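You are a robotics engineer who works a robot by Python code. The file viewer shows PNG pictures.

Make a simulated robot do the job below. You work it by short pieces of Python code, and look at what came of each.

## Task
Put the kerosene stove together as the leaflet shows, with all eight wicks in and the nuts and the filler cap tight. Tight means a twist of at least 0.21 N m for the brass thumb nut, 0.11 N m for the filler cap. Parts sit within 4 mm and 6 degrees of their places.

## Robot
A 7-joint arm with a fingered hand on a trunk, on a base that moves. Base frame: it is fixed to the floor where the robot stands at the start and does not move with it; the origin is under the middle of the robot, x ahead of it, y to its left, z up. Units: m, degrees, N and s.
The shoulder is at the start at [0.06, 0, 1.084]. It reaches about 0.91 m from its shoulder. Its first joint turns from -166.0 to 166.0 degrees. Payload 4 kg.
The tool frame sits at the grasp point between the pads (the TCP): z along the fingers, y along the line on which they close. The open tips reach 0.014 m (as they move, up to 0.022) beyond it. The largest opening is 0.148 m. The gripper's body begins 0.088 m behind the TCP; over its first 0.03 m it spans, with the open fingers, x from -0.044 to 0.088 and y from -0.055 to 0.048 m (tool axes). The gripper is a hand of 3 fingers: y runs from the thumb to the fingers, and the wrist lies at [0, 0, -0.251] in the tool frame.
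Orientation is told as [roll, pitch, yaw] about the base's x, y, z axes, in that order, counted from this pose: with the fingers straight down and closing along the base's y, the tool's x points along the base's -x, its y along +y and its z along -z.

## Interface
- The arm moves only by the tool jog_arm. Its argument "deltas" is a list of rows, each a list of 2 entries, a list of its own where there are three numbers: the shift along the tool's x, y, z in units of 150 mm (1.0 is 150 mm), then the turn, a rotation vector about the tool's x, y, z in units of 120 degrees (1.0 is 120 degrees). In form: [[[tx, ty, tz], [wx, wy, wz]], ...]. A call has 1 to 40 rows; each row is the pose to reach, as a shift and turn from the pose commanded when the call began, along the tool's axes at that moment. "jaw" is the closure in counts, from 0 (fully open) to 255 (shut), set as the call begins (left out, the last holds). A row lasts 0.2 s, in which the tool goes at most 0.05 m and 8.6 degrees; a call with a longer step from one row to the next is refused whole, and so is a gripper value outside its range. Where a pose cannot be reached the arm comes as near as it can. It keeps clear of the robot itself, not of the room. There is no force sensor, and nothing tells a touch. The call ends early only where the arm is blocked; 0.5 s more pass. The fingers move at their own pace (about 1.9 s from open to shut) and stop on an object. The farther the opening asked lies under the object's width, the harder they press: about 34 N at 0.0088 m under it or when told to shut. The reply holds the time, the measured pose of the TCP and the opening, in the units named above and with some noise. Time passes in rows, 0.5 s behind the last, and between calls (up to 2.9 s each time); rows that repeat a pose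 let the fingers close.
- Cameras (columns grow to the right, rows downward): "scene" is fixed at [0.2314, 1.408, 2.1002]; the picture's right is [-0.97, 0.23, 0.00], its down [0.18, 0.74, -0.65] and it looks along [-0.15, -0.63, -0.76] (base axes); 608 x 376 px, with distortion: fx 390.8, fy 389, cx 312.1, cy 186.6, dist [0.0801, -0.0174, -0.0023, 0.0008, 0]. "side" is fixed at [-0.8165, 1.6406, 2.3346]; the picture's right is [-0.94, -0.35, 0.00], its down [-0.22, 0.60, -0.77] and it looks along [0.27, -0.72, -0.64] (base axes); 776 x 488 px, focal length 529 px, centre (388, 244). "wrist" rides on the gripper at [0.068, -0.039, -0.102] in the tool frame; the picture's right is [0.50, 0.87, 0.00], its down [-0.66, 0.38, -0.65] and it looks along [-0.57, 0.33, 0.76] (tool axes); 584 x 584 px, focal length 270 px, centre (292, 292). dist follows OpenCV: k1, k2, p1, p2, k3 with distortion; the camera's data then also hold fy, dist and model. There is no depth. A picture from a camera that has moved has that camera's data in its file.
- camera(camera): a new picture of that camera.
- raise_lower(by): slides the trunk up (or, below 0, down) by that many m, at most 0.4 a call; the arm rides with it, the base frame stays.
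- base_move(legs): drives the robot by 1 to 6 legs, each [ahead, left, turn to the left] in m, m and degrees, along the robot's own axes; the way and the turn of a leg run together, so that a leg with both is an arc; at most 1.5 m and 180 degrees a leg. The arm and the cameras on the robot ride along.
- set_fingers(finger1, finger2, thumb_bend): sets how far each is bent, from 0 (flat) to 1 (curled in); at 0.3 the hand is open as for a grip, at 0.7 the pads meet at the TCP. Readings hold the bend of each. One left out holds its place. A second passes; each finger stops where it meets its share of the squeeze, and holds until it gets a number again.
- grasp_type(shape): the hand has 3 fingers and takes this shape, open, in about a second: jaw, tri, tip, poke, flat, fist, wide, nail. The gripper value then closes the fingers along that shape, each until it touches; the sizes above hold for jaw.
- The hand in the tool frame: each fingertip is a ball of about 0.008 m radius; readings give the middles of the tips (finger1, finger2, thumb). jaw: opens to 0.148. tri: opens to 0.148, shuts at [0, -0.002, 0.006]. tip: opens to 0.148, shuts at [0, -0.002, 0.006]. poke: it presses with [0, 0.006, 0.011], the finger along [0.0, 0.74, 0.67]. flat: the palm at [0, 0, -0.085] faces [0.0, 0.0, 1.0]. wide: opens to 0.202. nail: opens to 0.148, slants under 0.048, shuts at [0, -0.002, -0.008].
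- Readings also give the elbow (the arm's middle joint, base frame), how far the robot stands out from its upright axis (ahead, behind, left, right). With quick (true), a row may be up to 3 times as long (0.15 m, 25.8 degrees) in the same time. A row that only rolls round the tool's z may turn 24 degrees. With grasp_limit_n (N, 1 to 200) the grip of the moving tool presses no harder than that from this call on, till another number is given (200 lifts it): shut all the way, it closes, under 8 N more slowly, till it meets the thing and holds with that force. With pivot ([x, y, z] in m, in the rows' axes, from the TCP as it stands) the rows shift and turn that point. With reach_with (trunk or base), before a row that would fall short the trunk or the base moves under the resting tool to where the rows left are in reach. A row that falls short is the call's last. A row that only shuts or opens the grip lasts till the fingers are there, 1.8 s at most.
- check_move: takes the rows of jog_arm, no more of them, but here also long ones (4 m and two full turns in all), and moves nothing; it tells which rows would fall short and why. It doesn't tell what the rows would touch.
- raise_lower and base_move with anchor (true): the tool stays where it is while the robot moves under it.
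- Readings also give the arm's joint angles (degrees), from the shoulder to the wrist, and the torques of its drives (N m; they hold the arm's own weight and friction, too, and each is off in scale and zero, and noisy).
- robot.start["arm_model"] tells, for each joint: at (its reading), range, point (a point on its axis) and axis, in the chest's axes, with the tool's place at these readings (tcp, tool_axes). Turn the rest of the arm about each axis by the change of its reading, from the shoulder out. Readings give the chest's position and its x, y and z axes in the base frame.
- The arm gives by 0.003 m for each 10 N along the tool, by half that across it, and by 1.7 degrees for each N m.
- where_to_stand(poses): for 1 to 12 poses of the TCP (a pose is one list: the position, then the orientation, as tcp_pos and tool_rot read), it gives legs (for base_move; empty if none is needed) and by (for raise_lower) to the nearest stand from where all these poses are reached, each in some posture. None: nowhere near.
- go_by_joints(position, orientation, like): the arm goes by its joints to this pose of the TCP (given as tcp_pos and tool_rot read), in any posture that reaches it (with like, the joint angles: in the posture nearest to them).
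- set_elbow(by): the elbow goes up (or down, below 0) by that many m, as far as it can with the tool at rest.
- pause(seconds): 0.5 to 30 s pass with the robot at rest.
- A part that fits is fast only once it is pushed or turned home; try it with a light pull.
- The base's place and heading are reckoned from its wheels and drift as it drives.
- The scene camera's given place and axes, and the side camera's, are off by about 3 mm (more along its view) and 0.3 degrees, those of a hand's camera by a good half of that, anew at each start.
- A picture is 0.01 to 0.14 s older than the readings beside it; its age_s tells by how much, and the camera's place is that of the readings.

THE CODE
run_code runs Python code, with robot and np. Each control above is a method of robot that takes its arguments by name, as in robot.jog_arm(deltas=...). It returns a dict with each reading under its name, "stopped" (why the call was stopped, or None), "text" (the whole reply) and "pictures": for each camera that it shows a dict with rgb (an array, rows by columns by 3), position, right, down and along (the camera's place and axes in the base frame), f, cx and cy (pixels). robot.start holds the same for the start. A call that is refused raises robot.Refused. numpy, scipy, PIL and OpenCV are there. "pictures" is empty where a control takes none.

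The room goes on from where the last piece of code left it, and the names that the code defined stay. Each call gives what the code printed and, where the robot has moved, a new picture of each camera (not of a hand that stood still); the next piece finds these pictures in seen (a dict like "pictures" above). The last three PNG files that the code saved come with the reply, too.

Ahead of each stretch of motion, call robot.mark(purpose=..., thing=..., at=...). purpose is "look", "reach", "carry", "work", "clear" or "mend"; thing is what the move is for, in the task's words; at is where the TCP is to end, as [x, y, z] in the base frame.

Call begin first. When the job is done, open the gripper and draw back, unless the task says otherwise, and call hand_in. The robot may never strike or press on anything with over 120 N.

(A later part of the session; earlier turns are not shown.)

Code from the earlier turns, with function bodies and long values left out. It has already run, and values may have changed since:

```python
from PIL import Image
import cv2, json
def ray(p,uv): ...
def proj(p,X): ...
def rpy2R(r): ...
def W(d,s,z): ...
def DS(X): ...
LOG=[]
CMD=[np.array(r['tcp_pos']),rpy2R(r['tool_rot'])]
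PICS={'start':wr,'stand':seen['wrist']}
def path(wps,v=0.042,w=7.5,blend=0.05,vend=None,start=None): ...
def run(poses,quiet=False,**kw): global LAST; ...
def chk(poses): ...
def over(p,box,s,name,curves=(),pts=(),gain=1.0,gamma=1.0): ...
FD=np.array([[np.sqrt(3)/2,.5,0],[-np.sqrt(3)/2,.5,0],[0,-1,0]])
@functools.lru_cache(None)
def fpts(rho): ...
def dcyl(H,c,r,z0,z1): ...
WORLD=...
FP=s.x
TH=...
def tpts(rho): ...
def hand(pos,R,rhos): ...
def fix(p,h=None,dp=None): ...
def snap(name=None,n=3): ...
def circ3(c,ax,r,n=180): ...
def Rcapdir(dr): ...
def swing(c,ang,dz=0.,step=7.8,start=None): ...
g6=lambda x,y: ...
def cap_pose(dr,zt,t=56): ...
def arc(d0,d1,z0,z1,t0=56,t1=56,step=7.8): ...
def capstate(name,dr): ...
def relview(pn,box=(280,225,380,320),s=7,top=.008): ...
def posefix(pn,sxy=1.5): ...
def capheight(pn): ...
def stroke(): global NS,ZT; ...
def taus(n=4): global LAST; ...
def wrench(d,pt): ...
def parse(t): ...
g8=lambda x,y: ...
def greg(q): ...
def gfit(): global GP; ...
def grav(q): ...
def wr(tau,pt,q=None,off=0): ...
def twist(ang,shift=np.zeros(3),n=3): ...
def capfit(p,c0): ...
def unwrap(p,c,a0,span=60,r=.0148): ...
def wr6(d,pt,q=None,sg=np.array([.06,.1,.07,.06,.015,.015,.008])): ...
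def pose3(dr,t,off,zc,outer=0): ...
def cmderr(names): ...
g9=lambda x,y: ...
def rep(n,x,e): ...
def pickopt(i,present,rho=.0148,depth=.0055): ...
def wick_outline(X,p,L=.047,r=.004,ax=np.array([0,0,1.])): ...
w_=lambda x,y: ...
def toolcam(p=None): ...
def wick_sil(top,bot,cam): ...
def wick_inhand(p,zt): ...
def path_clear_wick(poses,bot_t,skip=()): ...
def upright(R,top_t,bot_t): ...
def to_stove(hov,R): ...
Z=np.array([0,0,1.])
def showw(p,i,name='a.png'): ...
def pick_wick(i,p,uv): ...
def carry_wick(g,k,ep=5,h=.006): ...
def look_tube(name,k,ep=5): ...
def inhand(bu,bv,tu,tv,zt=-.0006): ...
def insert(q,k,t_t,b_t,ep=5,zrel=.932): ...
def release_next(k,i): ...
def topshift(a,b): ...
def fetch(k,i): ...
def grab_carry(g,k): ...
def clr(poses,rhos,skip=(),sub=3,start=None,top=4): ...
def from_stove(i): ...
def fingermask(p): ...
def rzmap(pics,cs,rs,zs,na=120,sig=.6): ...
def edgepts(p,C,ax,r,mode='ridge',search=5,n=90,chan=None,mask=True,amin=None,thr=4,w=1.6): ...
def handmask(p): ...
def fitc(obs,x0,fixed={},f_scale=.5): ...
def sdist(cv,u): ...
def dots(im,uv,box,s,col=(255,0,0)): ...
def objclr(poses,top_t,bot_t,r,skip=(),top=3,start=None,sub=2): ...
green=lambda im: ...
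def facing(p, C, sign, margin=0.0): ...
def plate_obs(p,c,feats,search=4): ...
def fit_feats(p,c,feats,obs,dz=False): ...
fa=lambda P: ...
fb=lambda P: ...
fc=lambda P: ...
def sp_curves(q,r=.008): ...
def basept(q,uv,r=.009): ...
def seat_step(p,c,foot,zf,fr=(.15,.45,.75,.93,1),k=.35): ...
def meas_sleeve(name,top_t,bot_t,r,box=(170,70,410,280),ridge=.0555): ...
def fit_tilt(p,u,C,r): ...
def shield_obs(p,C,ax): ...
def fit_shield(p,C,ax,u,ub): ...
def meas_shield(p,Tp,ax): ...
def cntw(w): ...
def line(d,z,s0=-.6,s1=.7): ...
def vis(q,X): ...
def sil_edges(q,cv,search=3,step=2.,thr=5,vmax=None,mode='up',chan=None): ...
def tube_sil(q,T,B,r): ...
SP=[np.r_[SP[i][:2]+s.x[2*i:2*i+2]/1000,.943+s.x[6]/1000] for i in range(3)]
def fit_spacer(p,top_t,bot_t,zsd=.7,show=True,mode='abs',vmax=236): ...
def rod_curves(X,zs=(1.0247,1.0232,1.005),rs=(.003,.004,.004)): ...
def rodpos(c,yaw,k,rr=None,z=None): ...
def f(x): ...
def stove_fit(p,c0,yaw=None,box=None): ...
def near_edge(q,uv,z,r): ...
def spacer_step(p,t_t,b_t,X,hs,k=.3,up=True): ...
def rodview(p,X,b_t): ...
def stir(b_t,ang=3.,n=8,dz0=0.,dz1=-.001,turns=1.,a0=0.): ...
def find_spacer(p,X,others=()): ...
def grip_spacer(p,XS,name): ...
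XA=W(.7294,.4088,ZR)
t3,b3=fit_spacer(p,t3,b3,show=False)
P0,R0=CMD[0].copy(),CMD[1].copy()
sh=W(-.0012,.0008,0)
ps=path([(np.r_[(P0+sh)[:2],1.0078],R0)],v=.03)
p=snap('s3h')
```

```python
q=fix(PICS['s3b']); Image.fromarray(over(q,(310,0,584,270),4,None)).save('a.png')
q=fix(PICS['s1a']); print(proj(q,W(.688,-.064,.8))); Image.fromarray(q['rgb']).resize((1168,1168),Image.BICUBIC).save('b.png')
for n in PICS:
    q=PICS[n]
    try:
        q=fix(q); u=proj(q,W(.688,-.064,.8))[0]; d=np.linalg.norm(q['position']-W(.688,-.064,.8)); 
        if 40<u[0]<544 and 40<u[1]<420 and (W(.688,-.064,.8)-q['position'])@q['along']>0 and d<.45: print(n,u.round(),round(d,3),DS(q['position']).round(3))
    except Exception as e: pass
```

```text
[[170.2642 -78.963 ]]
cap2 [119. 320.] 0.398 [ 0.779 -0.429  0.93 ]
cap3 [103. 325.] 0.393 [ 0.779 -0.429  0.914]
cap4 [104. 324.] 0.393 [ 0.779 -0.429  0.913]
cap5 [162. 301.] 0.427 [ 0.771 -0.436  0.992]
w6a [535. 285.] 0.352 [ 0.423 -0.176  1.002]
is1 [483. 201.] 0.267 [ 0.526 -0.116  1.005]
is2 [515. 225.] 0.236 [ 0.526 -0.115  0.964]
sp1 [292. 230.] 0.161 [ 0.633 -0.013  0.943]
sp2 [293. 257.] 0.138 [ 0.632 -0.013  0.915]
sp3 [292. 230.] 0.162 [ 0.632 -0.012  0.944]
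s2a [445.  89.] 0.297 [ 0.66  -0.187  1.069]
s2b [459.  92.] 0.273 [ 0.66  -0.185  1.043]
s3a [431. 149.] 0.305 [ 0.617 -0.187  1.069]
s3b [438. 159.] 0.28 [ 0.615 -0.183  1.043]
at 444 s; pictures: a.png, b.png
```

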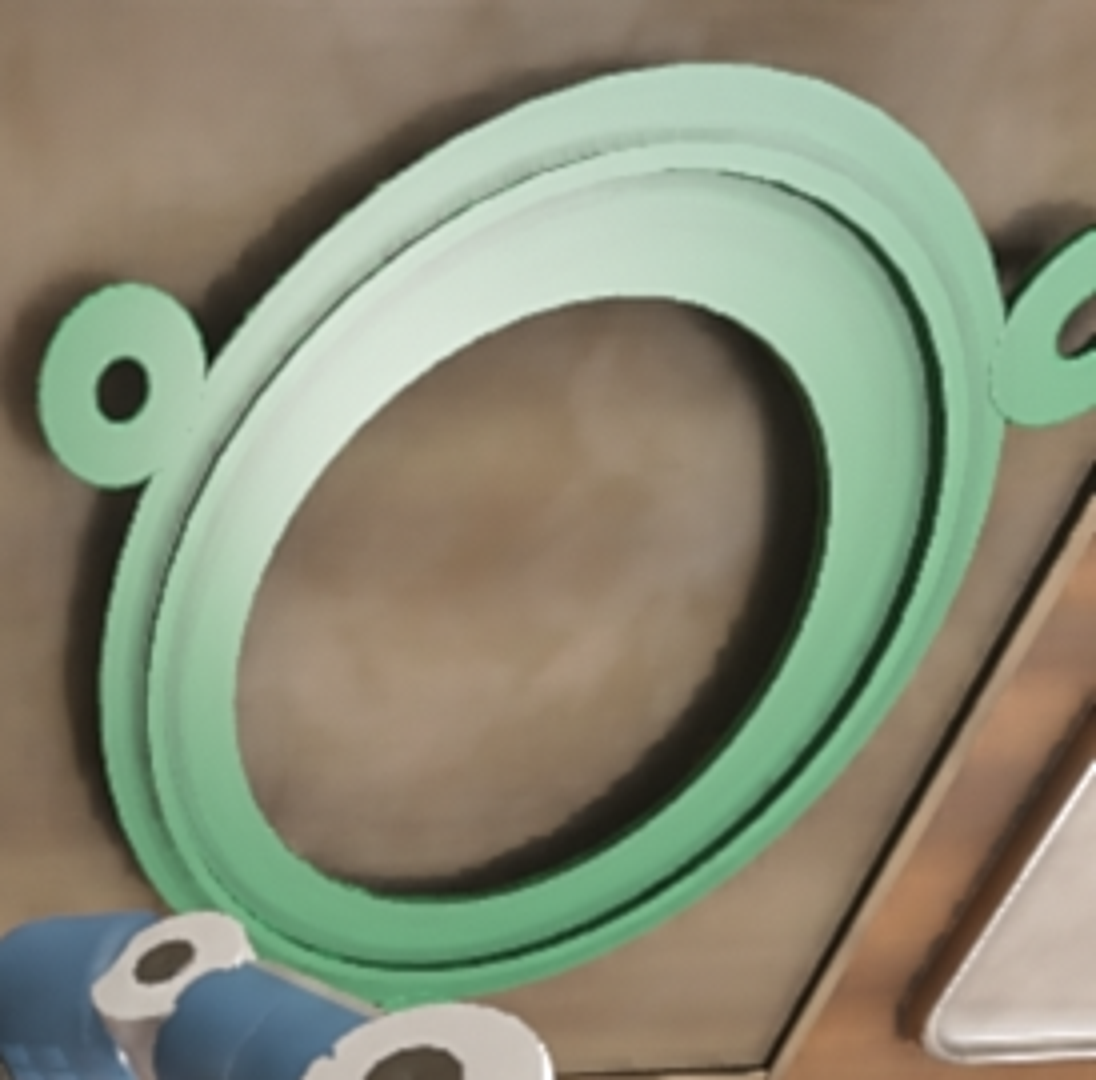

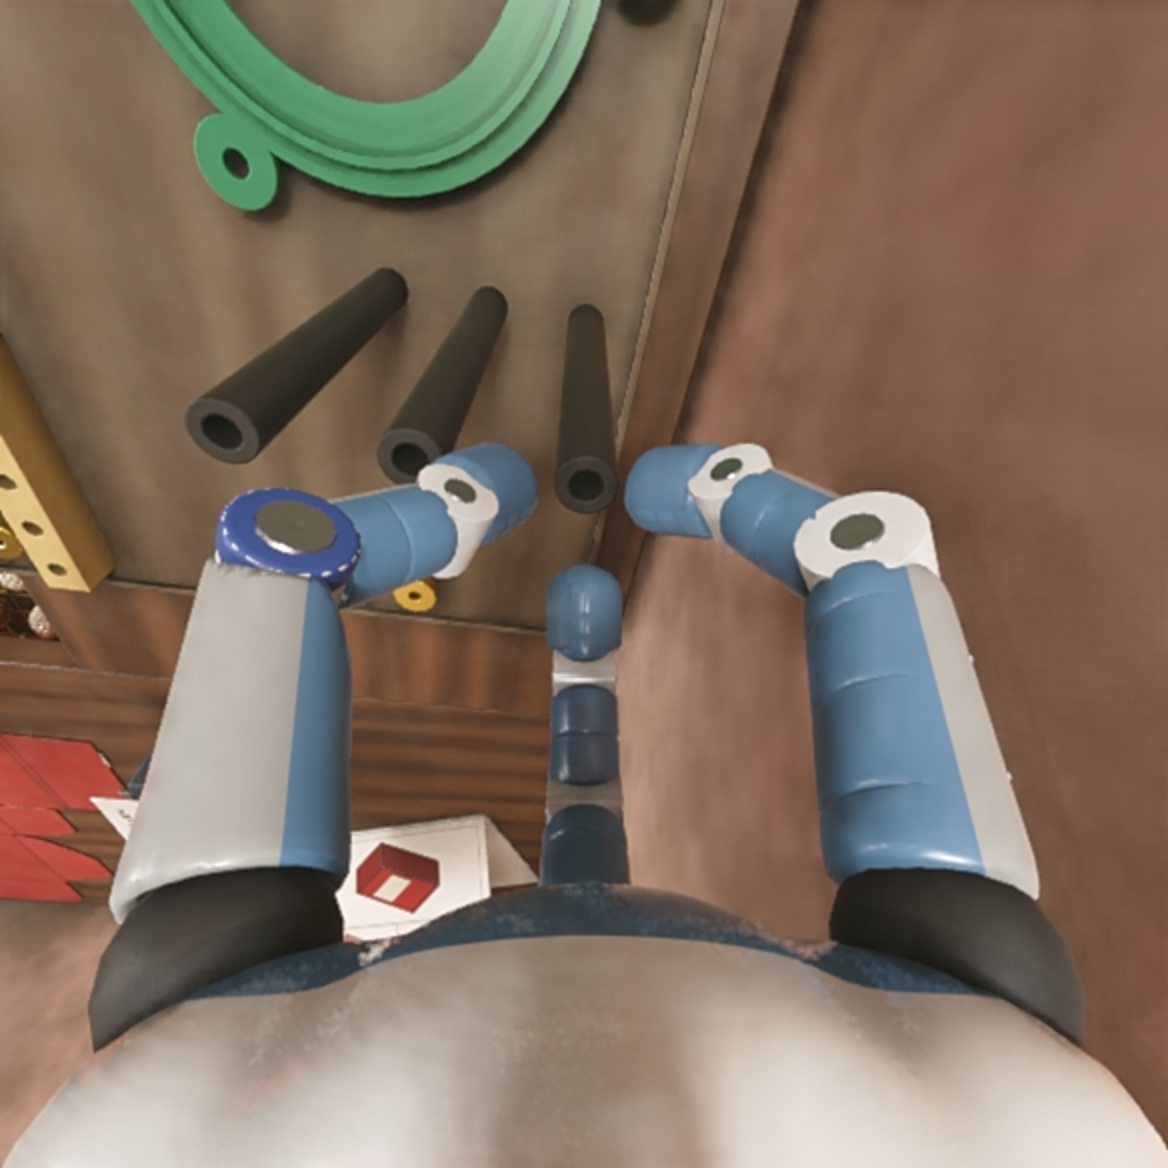

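```python
q=fix(PICS['sp2']); Image.fromarray(over(q,(60,60,540,440),2.6,None)).save('a.png')
q=fix(PICS['cap3']); Image.fromarray(over(q,(20,260,200,390),7,None)).save('b.png')
q=fix(PICS['is2']); Image.fromarray(over(q,(380,90,584,350),4.5,None)).save('c.png')
```

```text
at 444 s; pictures: a.png, b.png, c.png
```

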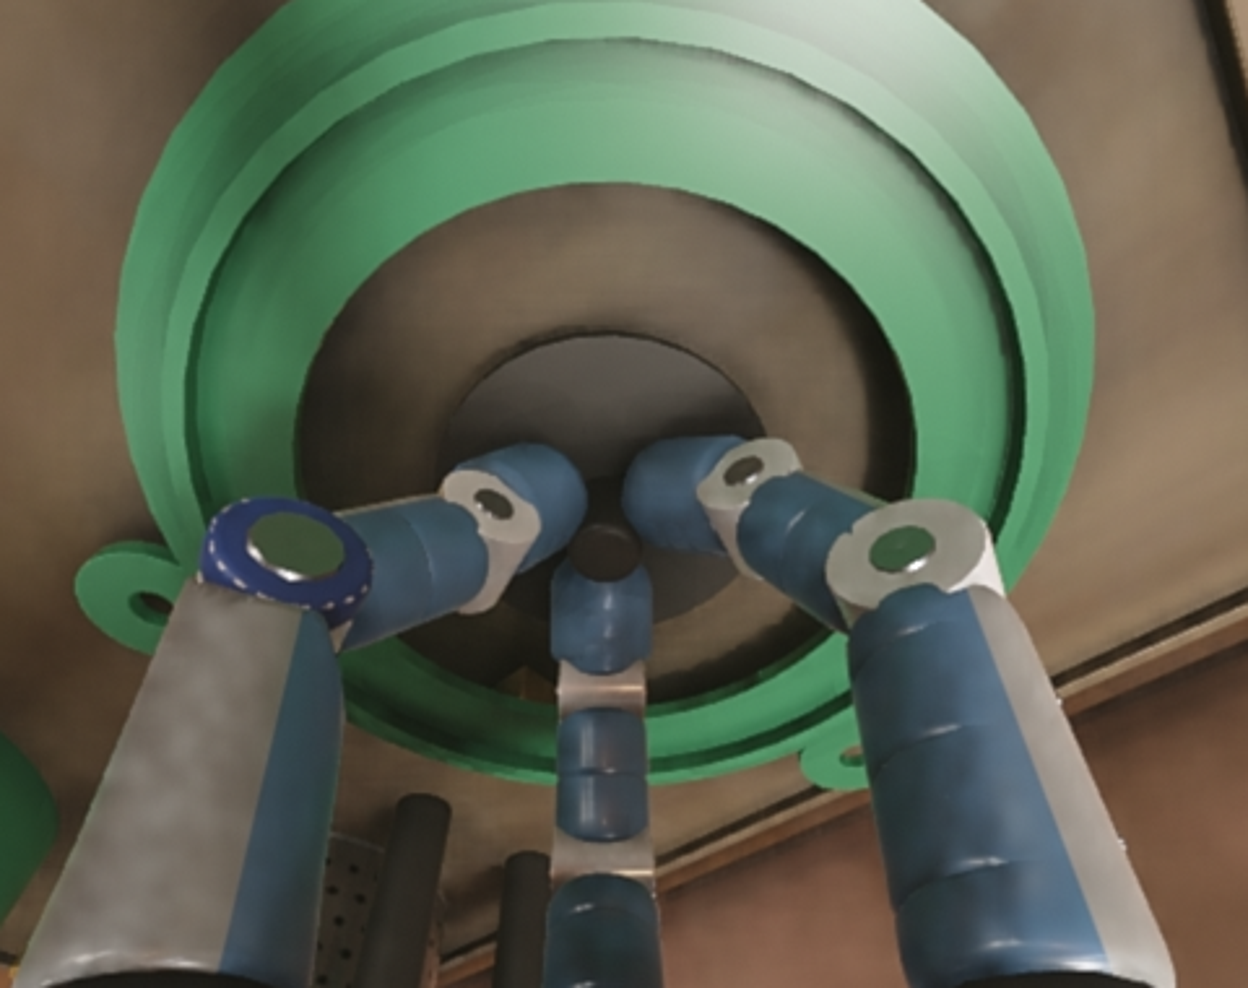

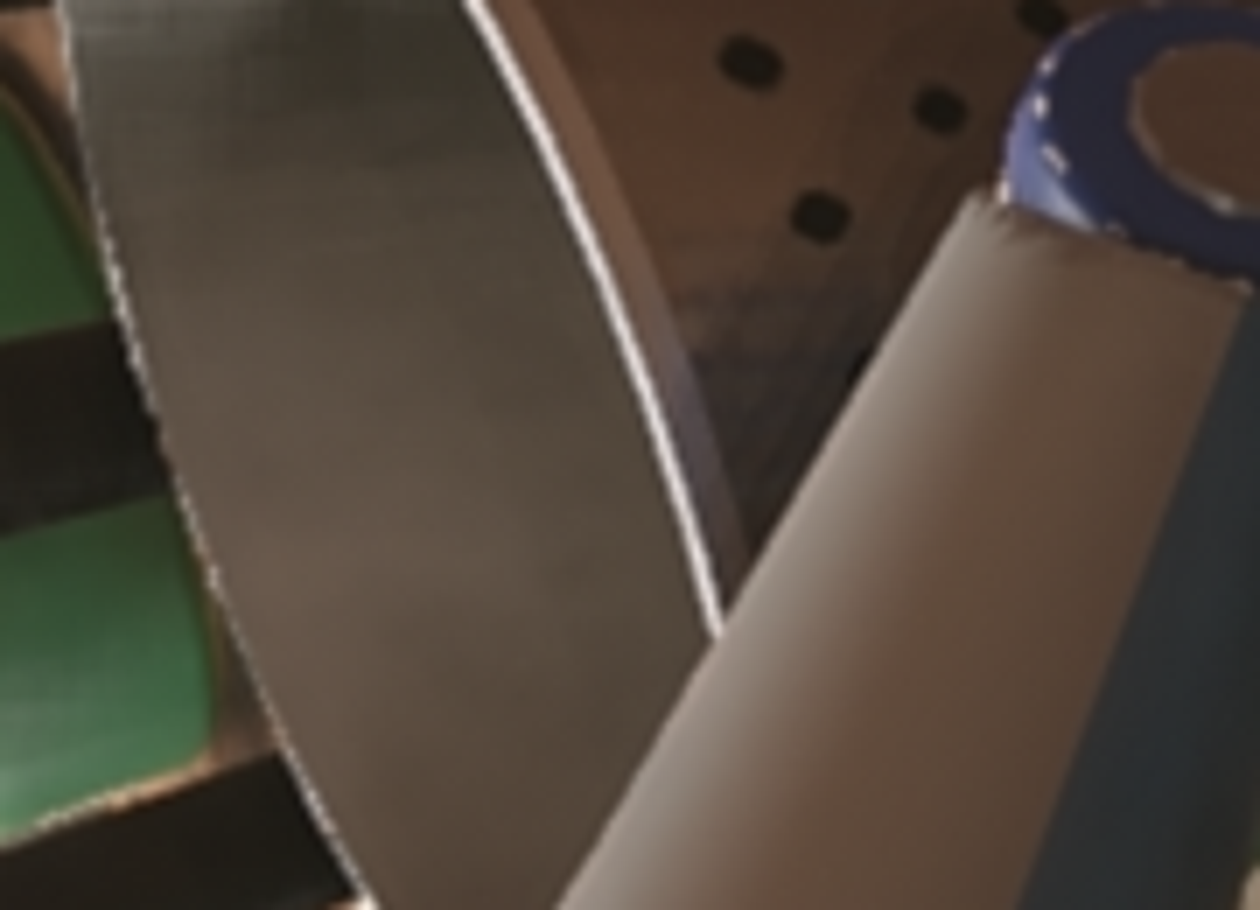

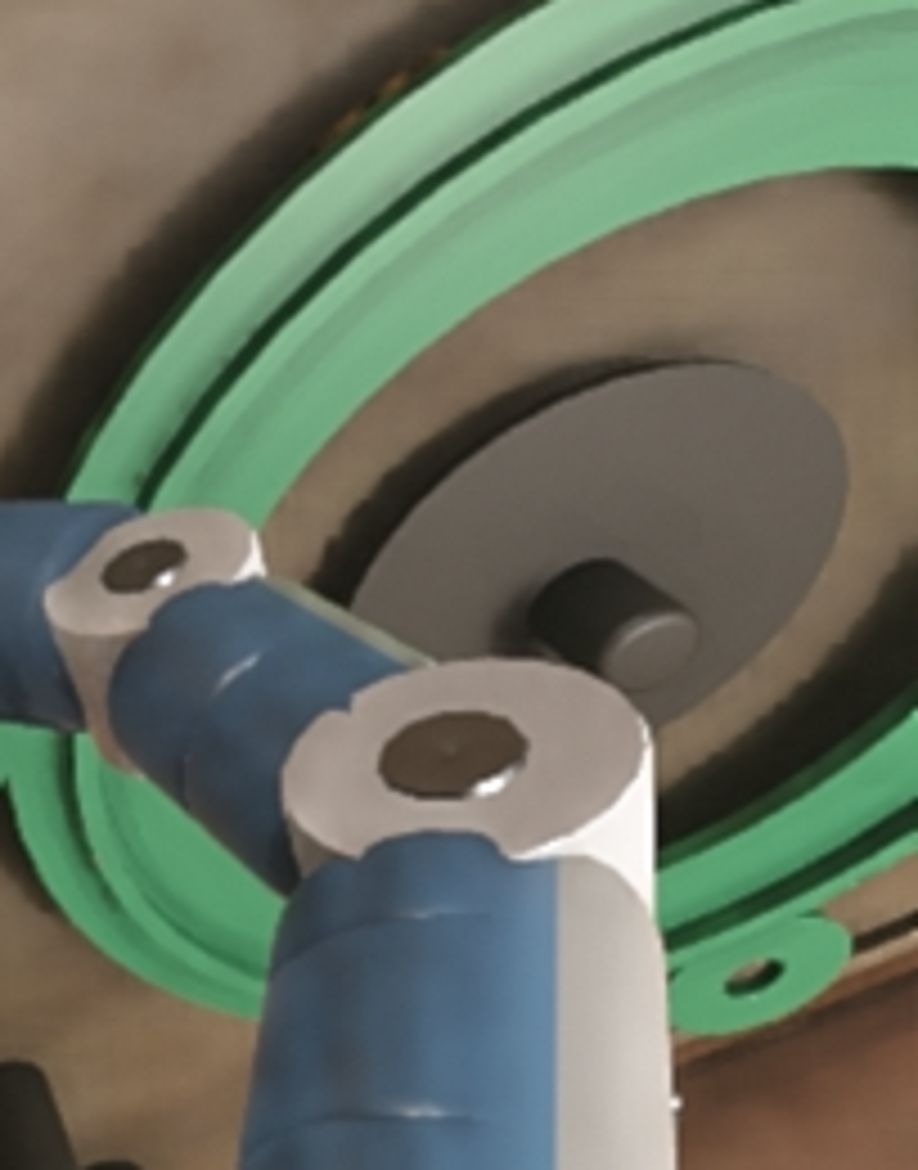

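```python
names=['sp1','sp2','is1','is2','s2a','s2b','s3a','s3b','s1a']
Q={n:fix(PICS[n]) for n in names}
c0=W(.688,-.064,0)
res={}
for lab,r0,z0,mode,sg in (('outer',.085,.802,'down',-1),('inner',.055,.802,'up',1)):
    x=np.array([c0[0],c0[1],r0,z0])
    for it,se in enumerate((9,5,3)):
        obs=[]
        for n in names:
            q=Q[n]; C=np.r_[x[:2],x[3]]
            u=edgepts(q,C,Z,x[2],mode=mode,chan=green,search=se,n=120,thr=6)
            if len(u)>10: obs.append((q,u))
        x,f=fitc(obs,x,f_scale=1.)
    print(lab,DS(np.r_[x[:2],x[3]]).round(4),round(x[2],4),np.median(np.abs(f)).round(2),[len(u) for _,u in obs]); res[lab]=x
ims=[]
for n,bx,s in (('sp1',(90,40,500,400),2.2),('s3b',(310,0,584,270),2.93)):
    q=Q[n]; ims.append(over(q,bx,s,None,curves=[circ3(np.r_[x[:2],x[3]],Z,x[2]) for x in res.values()])[:790])
Image.fromarray(np.hstack(ims)).save('a.png')
```

```text
outer [ 0.6886 -0.065   0.8032] 0.0859 0.59 [76, 76, 64, 33, 71, 64, 95, 92, 41]
inner [ 0.6883 -0.0649  0.803 ] 0.0574 0.6 [71, 65, 67, 37, 89, 85, 106, 105, 36]
at 444 s; pictures: a.png
```

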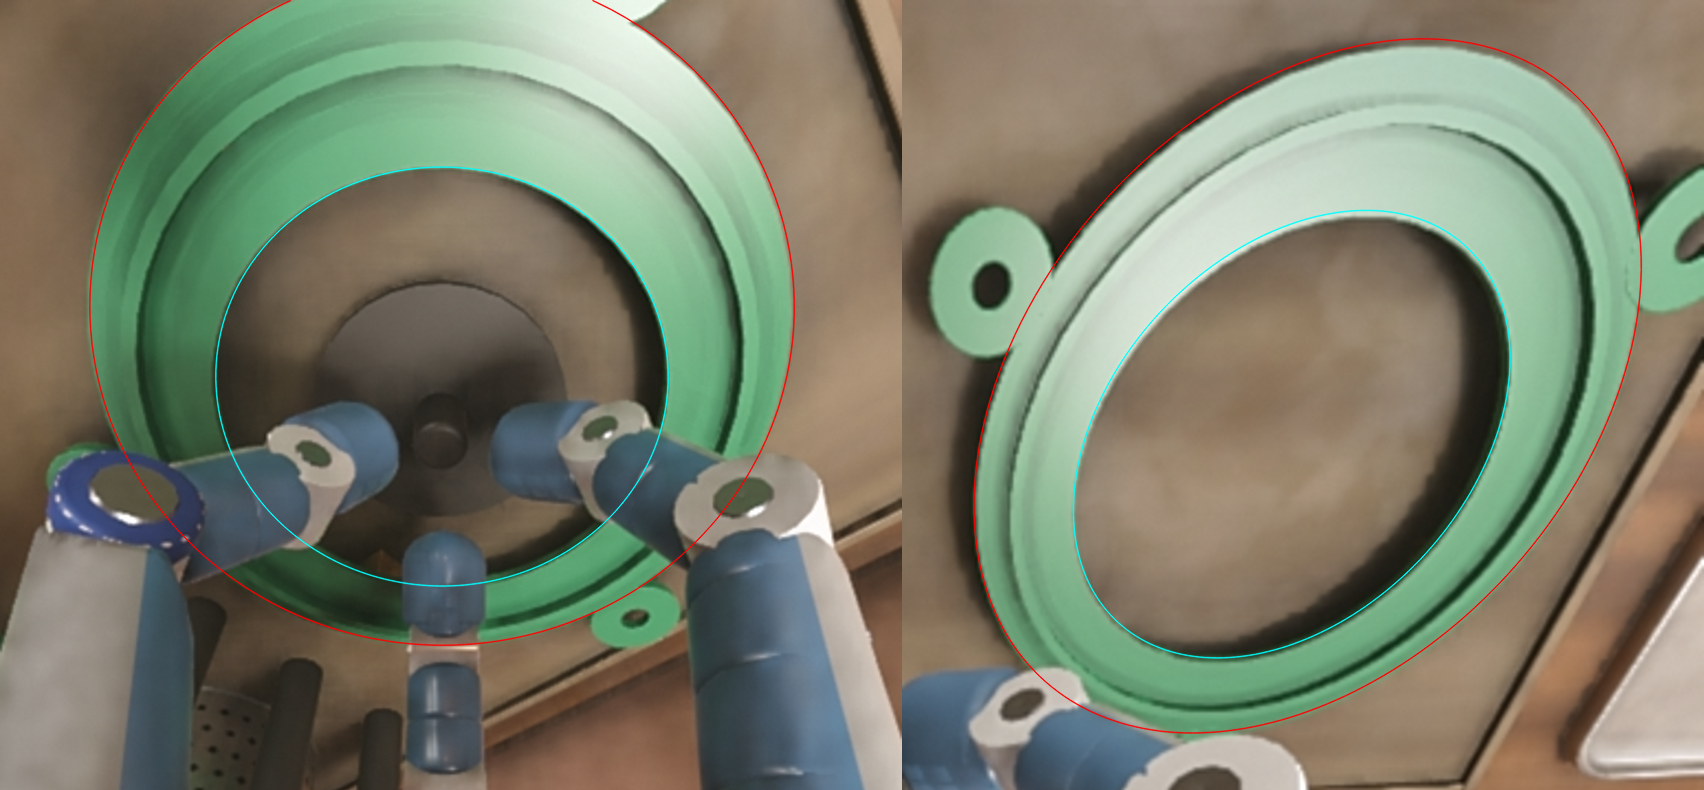

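```python
def ortho(q,z,d0,d1,s0,s1,px=.0004):
    dd=np.arange(d1,d0,-px); ss=np.arange(s1,s0,-px); D,S=np.meshgrid(dd,ss,indexing='ij')
    e_d=W(1,0,0); e_s=W(0,1,0); X=D[...,None]*e_d+S[...,None]*e_s+np.array([0,0,z])
    uv=proj(q,X.reshape(-1,3)).reshape(D.shape+(2,)).astype(np.float32)-.5
    front=((X-q['position'])@q['along'])>0.01
    im=cv2.remap(q['rgb'],uv[...,0],uv[...,1],cv2.INTER_CUBIC); im[~front]=0
    im=np.ascontiguousarray(im)
    for d in np.arange(np.ceil(d0*20)/20,d1,.05):
        y=int((d1-d)/px); cv2.line(im,(0,y),(12,y),(255,255,0),1); cv2.putText(im,'%.2f'%d,(14,y+4),0,.4,(255,255,0))
    for s in np.arange(np.ceil(s0*20)/20,s1,.05):
        x=int((s1-s)/px); cv2.line(im,(x,0),(x,12),(255,255,0),1); cv2.putText(im,'%.2f'%s,(x-14,24),0,.4,(255,255,0))
    return im
for n in PICS:
    try:
        q=fix(PICS[n]); T=W(.507,-.047,.79); u=proj(q,T)[0]; d=np.linalg.norm(q['position']-T)
        if 20<u[0]<564 and 20<u[1]<420 and (T-q['position'])@q['along']>0 and d<.5: print(n,u.round(),round(d,3),DS(q['position']).round(3))
    except Exception as e: pass
Image.fromarray(np.hstack([ortho(Q['s3a'],.8035,.55,.84,-.21,.1),ortho(Q['is1'],.8035,.55,.84,-.21,.1)])).save('a.png')
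```

```text
mat1 [407. 141.] 0.437 [ 0.425 -0.2    1.191]
thumb80 [192. 336.] 0.413 [0.425 0.281 1.026]
c3a [536. 407.] 0.483 [0.79  0.298 0.976]
w6a [546.  67.] 0.262 [ 0.423 -0.176  1.002]
at 444 s; pictures: a.png
```

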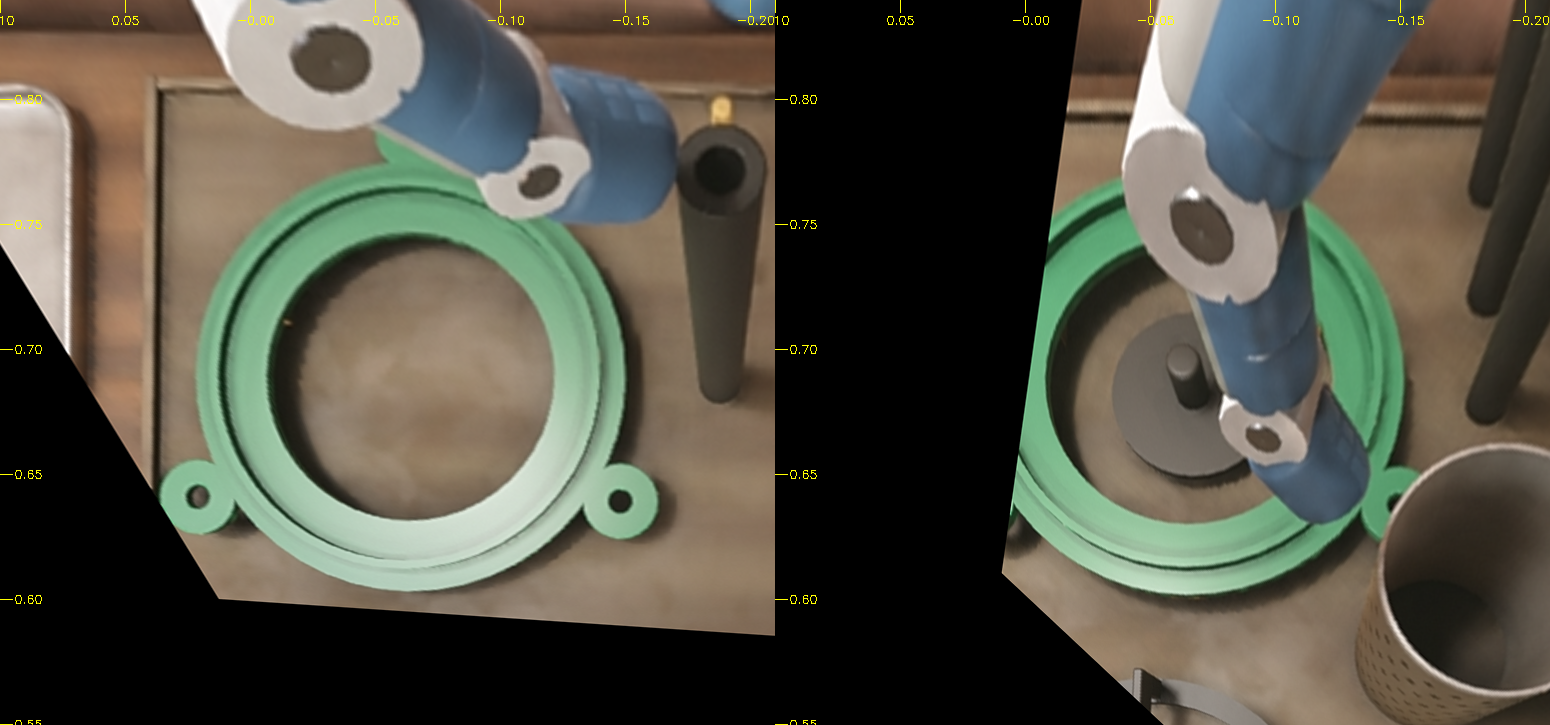

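```python
import re
seenw=set()
for t in LOG:
    if 'shape: wide' in t:
        w=float(re.search(r'width: ([\d.]+)',t).group(1))
        if w>.1 and round(w,3) not in seenw:
            seenw.add(round(w,3)); print(w,re.search(r'bend: .*',t).group(0),re.search(r'fingertips: .*',t).group(0))
for rho in (.0845,.094,.104,.108): print(rho,fpts(rho)[[0,11,12,19,20,26]].round(4).tolist())
print([n for n in PICS if n.startswith('sh')])
```

```text
@functools.lru_cache(None)
0.1707 bend: [0.21, 0.2, 0.16] fingertips: [[0.0807, 0.0457, -0.0012], [-0.0816, 0.0466, -0.0015], [0.0, -0.0938, -0.001]]
0.153 bend: [0.27, 0.31, 0.25] fingertips: [[0.0736, 0.043, 0.0036], [-0.0687, 0.0403, 0.0064], [0.0001, -0.0837, 0.0037]]
0.1494 bend: [0.27, 0.32, 0.27] fingertips: [[0.0738, 0.0429, 0.0044], [-0.0677, 0.0392, 0.0068], [0.0001, -0.0837, 0.0037]]
0.1699 bend: [0.19, 0.21, 0.13] fingertips: [[0.0821, 0.0465, -0.0016], [-0.0798, 0.047, -0.0016], [0.0002, -0.0927, -0.001]]
0.0845 [[0.0381, -0.0954], [0.0592, -0.0494], [0.0611, -0.0452], [0.073, -0.019], [0.0748, -0.0153], [0.0843, 0.0057]]
0.094 [[0.0381, -0.0954], [0.0626, -0.0511], [0.0648, -0.047], [0.0786, -0.0219], [0.0806, -0.0183], [0.0918, 0.0019]]
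0.104 [[0.0381, -0.0954], [0.0657, -0.0529], [0.0682, -0.0491], [0.0839, -0.025], [0.0861, -0.0215], [0.0987, -0.0022]]
0.108 [[0.0381, -0.0954], [0.0668, -0.0537], [0.0695, -0.0499], [0.0858, -0.0263], [0.0881, -0.0229], [0.1012, -0.0039]]
[]
at 444 s; pictures: none, as the robot has not moved
```

```python
print(list(PICS.keys())[-60:])
for t in LOG:
    if 'shape: wide' in t:
        w=float(re.search(r'width: ([\d.]+)',t).group(1))
        if w>.1: print(re.search(r'clock: .*',t).group(0),re.search(r'tcp_pos: .*',t).group(0),w,re.search(r'bend: .*',t).group(0),re.search(r'fingertips: .*',t).group(0),re.search(r'joint torques: .*',t).group(0))
for rho in (.02,.03,.04,.05): 
    f=fpts(rho); t=tpts(rho); print(rho,f[[12,20,26]].round(4).tolist(),np.degrees(np.arctan2(*(f[26]-f[20]))).round(1),t[[12,20,26]].round(4).tolist(),np.degrees(np.arctan2(*(t[26]-t[20]))).round(1))
```

```text
['t0r', 'w2a', 't7a', 't7b', 't7r', 'w1a', 't6a', 't6b', 't6r', 'is1', 'is2', 'is3', 'is4', 'is5', 'sp1', 'sp2', 'sp3', 'sp4', 'sp5', 'sp6', 'sp7', 'os1', 'os2', 'os3', 'os4', 'os5', 'os6', 'gs1', 'gs2', 'gs3', 'gs4', 'gs5', 'gs6', 's1a', 's1b', 's1c', 's1d', 's1e', 's1f', 's1g', 's1h', 's1i', 's1j', 's1k', 's2a', 's2b', 's2c', 's2d', 's2e', 's2f', 's2g', 's2h', 's3a', 's3b', 's3c', 's3d', 's3e', 's3f', 's3g', 's3h']
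clock: 369.9 tcp_pos: [0.4564, -0.4837, 0.9048] 0.1707 bend: [0.21, 0.2, 0.16] fingertips: [[0.0807, 0.0457, -0.0012], [-0.0816, 0.0466, -0.0015], [0.0, -0.0938, -0.001]] joint torques: [0.61, -17.48, 1.96, -4.99, 0.07, -0.09, -0.01]
clock: 370.8 tcp_pos: [0.4552, -0.4837, 0.8764] 0.1707 bend: [0.21, 0.2, 0.16] fingertips: [[0.0807, 0.0457, -0.0012], [-0.0816, 0.0466, -0.0015], [0.0, -0.0938, -0.001]] joint torques: [-0.18, -18.75, 1.66, -4.6, 0.0, -0.1, 0.01]
clock: 372.3 tcp_pos: [0.4549, -0.4835, 0.8775] 0.153 bend: [0.27, 0.31, 0.25] fingertips: [[0.0736, 0.043, 0.0036], [-0.0687, 0.0403, 0.0064], [0.0001, -0.0837, 0.0037]] joint torques: [-0.39, -16.7, 2.14, -3.68, 0.24, 0.23, -0.06]
clock: 373.3 tcp_pos: [0.4564, -0.4834, 0.9028] 0.1494 bend: [0.27, 0.32, 0.27] fingertips: [[0.0738, 0.0429, 0.0044], [-0.0677, 0.0392, 0.0068], [0.0001, -0.0837, 0.0037]] joint torques: [-0.02, -18.42, 1.99, -5.75, 0.04, 0.09, -0.05]
clock: 378.8 tcp_pos: [0.7308, 0.1831, 1.0044] 0.1493 bend: [0.27, 0.32, 0.31] fingertips: [[0.0741, 0.0427, 0.0032], [-0.0677, 0.0392, 0.0068], [-0.0002, -0.0834, 0.0049]] joint torques: [0.31, -20.37, 3.71, -5.93, 0.15, -0.14, -0.05]
clock: 380.5 tcp_pos: [0.7293, 0.1844, 0.995] 0.149 bend: [0.27, 0.32, 0.31] fingertips: [[0.0741, 0.0427, 0.0032], [-0.0677, 0.0392, 0.0068], [0.0002, -0.0842, 0.0037]] joint torques: [-0.25, -20.53, 3.67, -5.9, 0.13, -0.1, 0.03]
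clock: 381.9 tcp_pos: [0.7285, 0.1864, 0.995] 0.1699 bend: [0.19, 0.21, 0.13] fingertips: [[0.0821, 0.0465, -0.0016], [-0.0798, 0.047, -0.0016], [0.0002, -0.0927, -0.001]] joint torques: [0.13, -18.89, 3.19, -5.55, 0.02, -0.06, 0.0]
clock: 383.3 tcp_pos: [0.7147, 0.1145, 1.0764] 0.1703 bend: [0.21, 0.21, 0.15] fingertips: [[0.0816, 0.0473, -0.0002], [-0.0798, 0.047, -0.0016], [0.0002, -0.0927, -0.001]] joint torques: [-0.53, -16.34, 2.76, -5.96, 0.01, -0.01, -0.01]
0.02 [[0.0485, -0.0412], [0.0356, -0.0109], [0.02, 0.006]] -42.7 [[0.0507, -0.0416], [0.0311, -0.0167], [0.02, 0.0059]] -26.1
0.03 [[0.0552, -0.0429], [0.0447, -0.0117], [0.03, 0.006]] -39.7 [[0.0566, -0.0435], [0.0393, -0.0171], [0.03, 0.006]] -22.0
0.04 [[0.0606, -0.0449], [0.0531, -0.0129], [0.04, 0.006]] -34.7 [[0.0603, -0.0452], [0.0472, -0.0175], [0.04, 0.006]] -16.9
0.05 [[0.0647, -0.047], [0.0607, -0.0144], [0.05, 0.006]] -27.8 [[0.064, -0.047], [0.055, -0.018], [0.05, 0.006]] -11.8
at 444 s; pictures: none, as the robot has not moved
```

```python
ims=[]
for n in ('gs1','gs2','gs3','gs4','gs5','gs6'):
    q=PICS[n]; print(n,q['read'][0],q['tips'])
a=[fix(PICS[n])['rgb'] for n in ('gs1','gs3')]
Image.fromarray(np.hstack(a)).resize((1752,876),Image.BICUBIC).save('a.png')
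print(FP,TH)
```

```text
gs1 [ 0.4564 -0.4837  0.9048] [[0.0807, 0.0457, -0.0012], [-0.0816, 0.0466, -0.0015], [0.0, -0.0938, -0.001]]
gs2 [ 0.4549 -0.4835  0.8775] [[0.0736, 0.043, 0.0036], [-0.0687, 0.0403, 0.0064], [0.0001, -0.0837, 0.0037]]
gs3 [ 0.4564 -0.4834  0.9028] [[0.0738, 0.0429, 0.0044], [-0.0677, 0.0392, 0.0068], [0.0001, -0.0837, 0.0037]]
gs4 [0.7308 0.1831 1.0044] [[0.0741, 0.0427, 0.0032], [-0.0677, 0.0392, 0.0068], [-0.0002, -0.0834, 0.0049]]
gs5 [0.7293 0.1844 0.995 ] [[0.0741, 0.0427, 0.0032], [-0.0677, 0.0392, 0.0068], [0.0002, -0.0842, 0.0037]]
gs6 [0.7285 0.1864 0.995 ] [[0.0821, 0.0465, -0.0016], [-0.0798, 0.047, -0.0016], [0.0002, -0.0927, -0.001]]
[ 0.0381 -0.0954  0.0552  0.0328  0.023   0.5818] [[-0.0079  0.0341 -0.0399  0.0137 -0.0155 -0.0062]
 [ 0.0098  0.0432 -0.0396  0.0223 -0.0164  0.0056]
 [ 0.026   0.0551 -0.0428  0.0362 -0.0169  0.006 ]
 [ 0.05    0.064  -0.047   0.055  -0.018   0.006 ]
 [ 0.082   0.0652 -0.0482  0.077  -0.019   0.006 ]]
at 444 s; pictures: a.png
```

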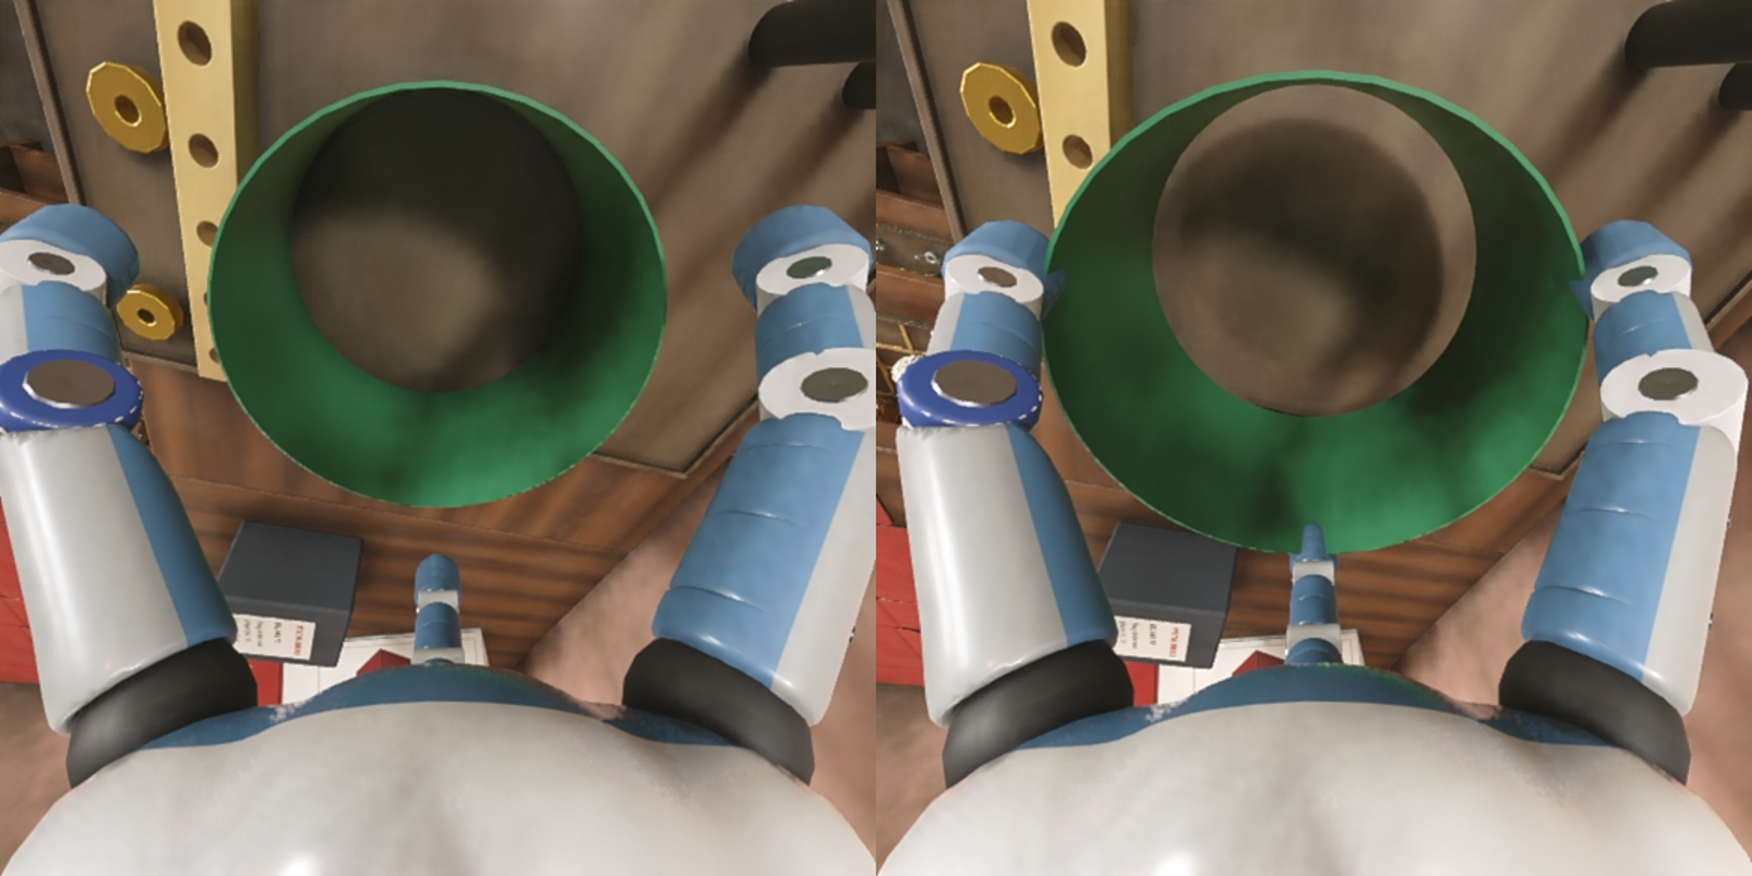

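```python
def joint_rz(q,uv,k,h):
    tc=toolcam(fix(q)); o,v=ray(tc,np.array(uv,float)); u=np.array(FD[k]); n=np.array([-u[1],u[0],0]); n*=np.sign(n@o)
    X=o+v*(h-n@o)/(n@v); return np.array([X@u,X[2]])
print(FD)
for n,pts in (('gs1',[((45.3,254),(34,176)),((556,256.7),(539.3,178))]),('gs3',[(((976-876)/1.5,384/1.5),((994-876)/1.5,276/1.5)),(((1668-876)/1.5,384/1.5),((1638-876)/1.5,275/1.5))]),
              ('s2h',[((173.5,270),(249.8,255.5)),((415,268.7),(353.6,239))])):
    q=PICS[n]
    for k,(a,b) in zip((2,0),pts):
        A=joint_rz(q,a,k,.0105); B=joint_rz(q,b,k,.0085); t=np.array(q['tips'][k]); T=np.array([t@FD[k],t[2]])
        print(n,k,A.round(4),B.round(4),T.round(4),'mid',np.degrees(np.arctan2(*(B-A))).round(1),np.linalg.norm(B-A).round(4),'dist',np.degrees(np.arctan2(*(T-B))).round(1),np.linalg.norm(T-B).round(4))
```

```text
[[ 0.866  0.5    0.   ]
 [-0.866  0.5    0.   ]
 [ 0.    -1.     0.   ]]
gs1 2 [ 0.0691 -0.0512] [ 0.0883 -0.0233] [ 0.0938 -0.001 ] mid 34.5 0.0338 dist 13.9 0.023
gs1 0 [ 0.0714 -0.0538] [ 0.0871 -0.0225] [ 0.0927 -0.0012] mid 26.6 0.035 dist 14.9 0.022
gs3 2 [ 0.0659 -0.0495] [ 0.0801 -0.0178] [0.0837 0.0037] mid 24.1 0.0347 dist 9.6 0.0218
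gs3 0 [ 0.0679 -0.0509] [ 0.0813 -0.0185] [0.0854 0.0044] mid 22.4 0.0351 dist 10.1 0.0232
s2h 2 [ 0.0444 -0.0403] [ 0.0233 -0.0141] [0.0107 0.006 ] mid -38.9 0.0337 dist -32.1 0.0237
s2h 0 [ 0.0462 -0.0408] [ 0.0329 -0.0098] [0.015  0.0058] mid -23.2 0.0338 dist -49.0 0.0238
at 444 s; pictures: none, as the robot has not moved
```

```python
WORLD['spA']=(WORLD['rodA'][0],.0095,.847,1.003)
for i in range(3): WORLD['peg%d'%i]=(np.r_[SP[i][:2],.822],.0035,.787,.823)
WORLD['trivet']=(W(.507,-.047,.81),.066,.787,.815)
def clr_t(poses,rho0,rho1,rate=.053,start=None,skip=(),lag=.25):
    st=tuple(start or CMD); out={}
    for i,b in enumerate(poses):
        t=(i+1)*.2+lag; rho=rho0+np.sign(rho1-rho0)*min(abs(rho1-rho0),rate*t)
        H=hand(b[0],b[1],round(rho,3))
        for k,v in WORLD.items():
            if k not in skip: out[k]=min(out.get(k,9),dcyl(H,*v))
        out['wall']=min(out.get('wall',9),(0.835-DS(H[:,:3])[:,0]-H[:,3]).min())
    print('clear',[(k,round(float(v),4)) for k,v in sorted(out.items(),key=lambda x:x[1])[:4]])
P0,R0=CMD[0].copy(),CMD[1].copy()
CR0=W(.690,-.063,0); Rr=rpy2R([0,0,-105.8]); hov=CR0+[0,0,.835]-np.array([.002,-.0018,0])
Rm=rpy2R([0,0,-60])
psA=[(P0,R0)]+path([(np.r_[P0[:2],1.066],R0),(W(.705,.385,1.075),Rm)],v=.04,blend=.018)
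psB=path([(W(.68,.20,1.07),rpy2R([0,0,-85])),(hov+[0,0,.075],Rr),(hov,Rr)],v=.046,blend=.06,start=psA[-1])
print([DS(x[0]).round(4).tolist() for x in psA]); clr(psA,.021,skip=('rodA','spA')); clr_t(psB,.021,.103,start=psA[-1]); print(len(psB)); chk(psA+psB)
```

```text
[[0.7257, 0.4081, 1.0078], [0.7257, 0.4081, 1.0276], [0.7235, 0.4057, 1.063], [0.7116, 0.3924, 1.0721], [0.705, 0.385, 1.075]]
clear [('shield', 0.0007), ('outer', 0.0236), ('spreader', 0.0444), ('inner', 0.045)]
clear [('trivet', 0.0115), ('peg1', 0.0367), ('rodA', 0.0461), ('peg0', 0.0531)]
14
every row is in reach
fingertips at the last pose, as now bent (base frame): [[0.644, -0.273, 0.829], [0.636, -0.294, 0.829], [0.622, -0.279, 0.829]]
at 444 s; pictures: scene, wrist, side
```

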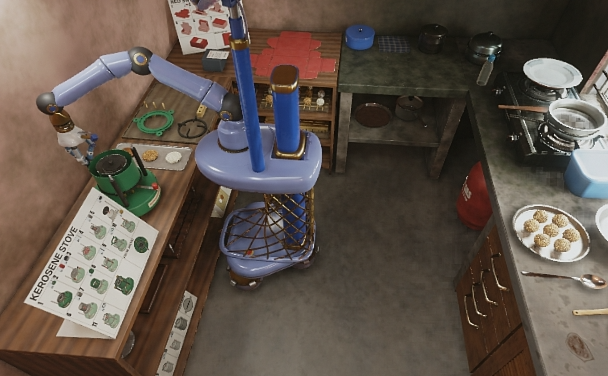

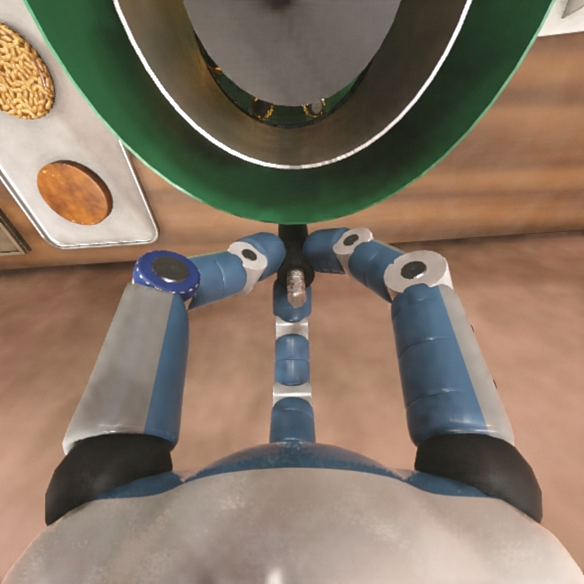

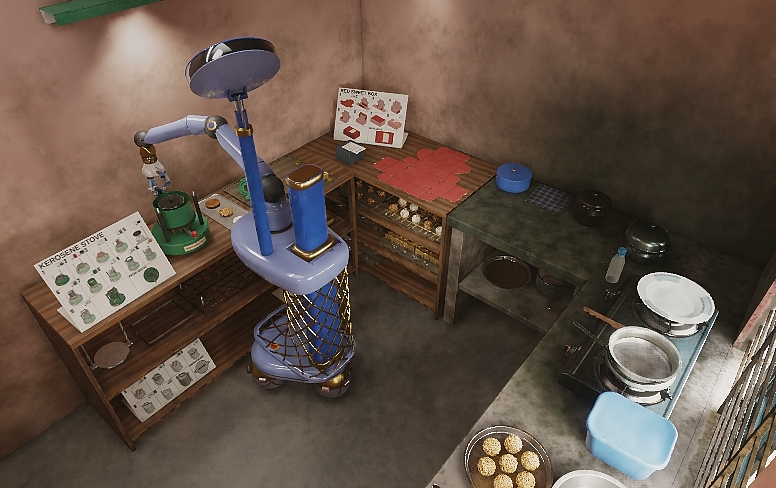

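```python
P1=P0+W(.0015,-.001,0)
psA=[(P1,R0)]+path([(np.r_[P1[:2],1.066],R0),(W(.705,.385,1.075),Rm)],v=.04,blend=.018,start=(P1,R0))
robot.mark(purpose='clear',thing='spacer',at=[float(v) for v in psA[-1][0]])
run(psA[:1],jaw=cntw(.024),quiet=True); run(psA[1:],quiet=True)
pA=snap('rg0')
robot.mark(purpose='reach',thing='top ring',at=[float(v) for v in np.r_[CR0[:2],.7985]])
run(psB,jaw=cntw(.188))
p=snap('rg1'); print(p['tips'])
Image.fromarray(pA['rgb']).save('a.png')
```

```text
t 449.2 stopped None tcp [0.632, -0.2792, 0.8337] ds [ 0.6883 -0.0606  0.8337] rot [0.1, -0.1, -105.7] w 0.1893 bend [0.13, 0.13, 0.05]
   q [46.9, 62.6, 31.7, 76.4, -36.8, 51.0, -9.0] tau [-0.15, -19.98, 3.37, -4.36, -0.04, -0.09, 0.03] err_mm [ 1.1  1.  -1.3] trunk [-0.572, 0.018]
[[0.0893, 0.0505, -0.007], [-0.0882, 0.0507, -0.0073], [-0.0002, -0.1024, -0.0097]]
at 449 s; pictures: scene, wrist, side, a.png
```

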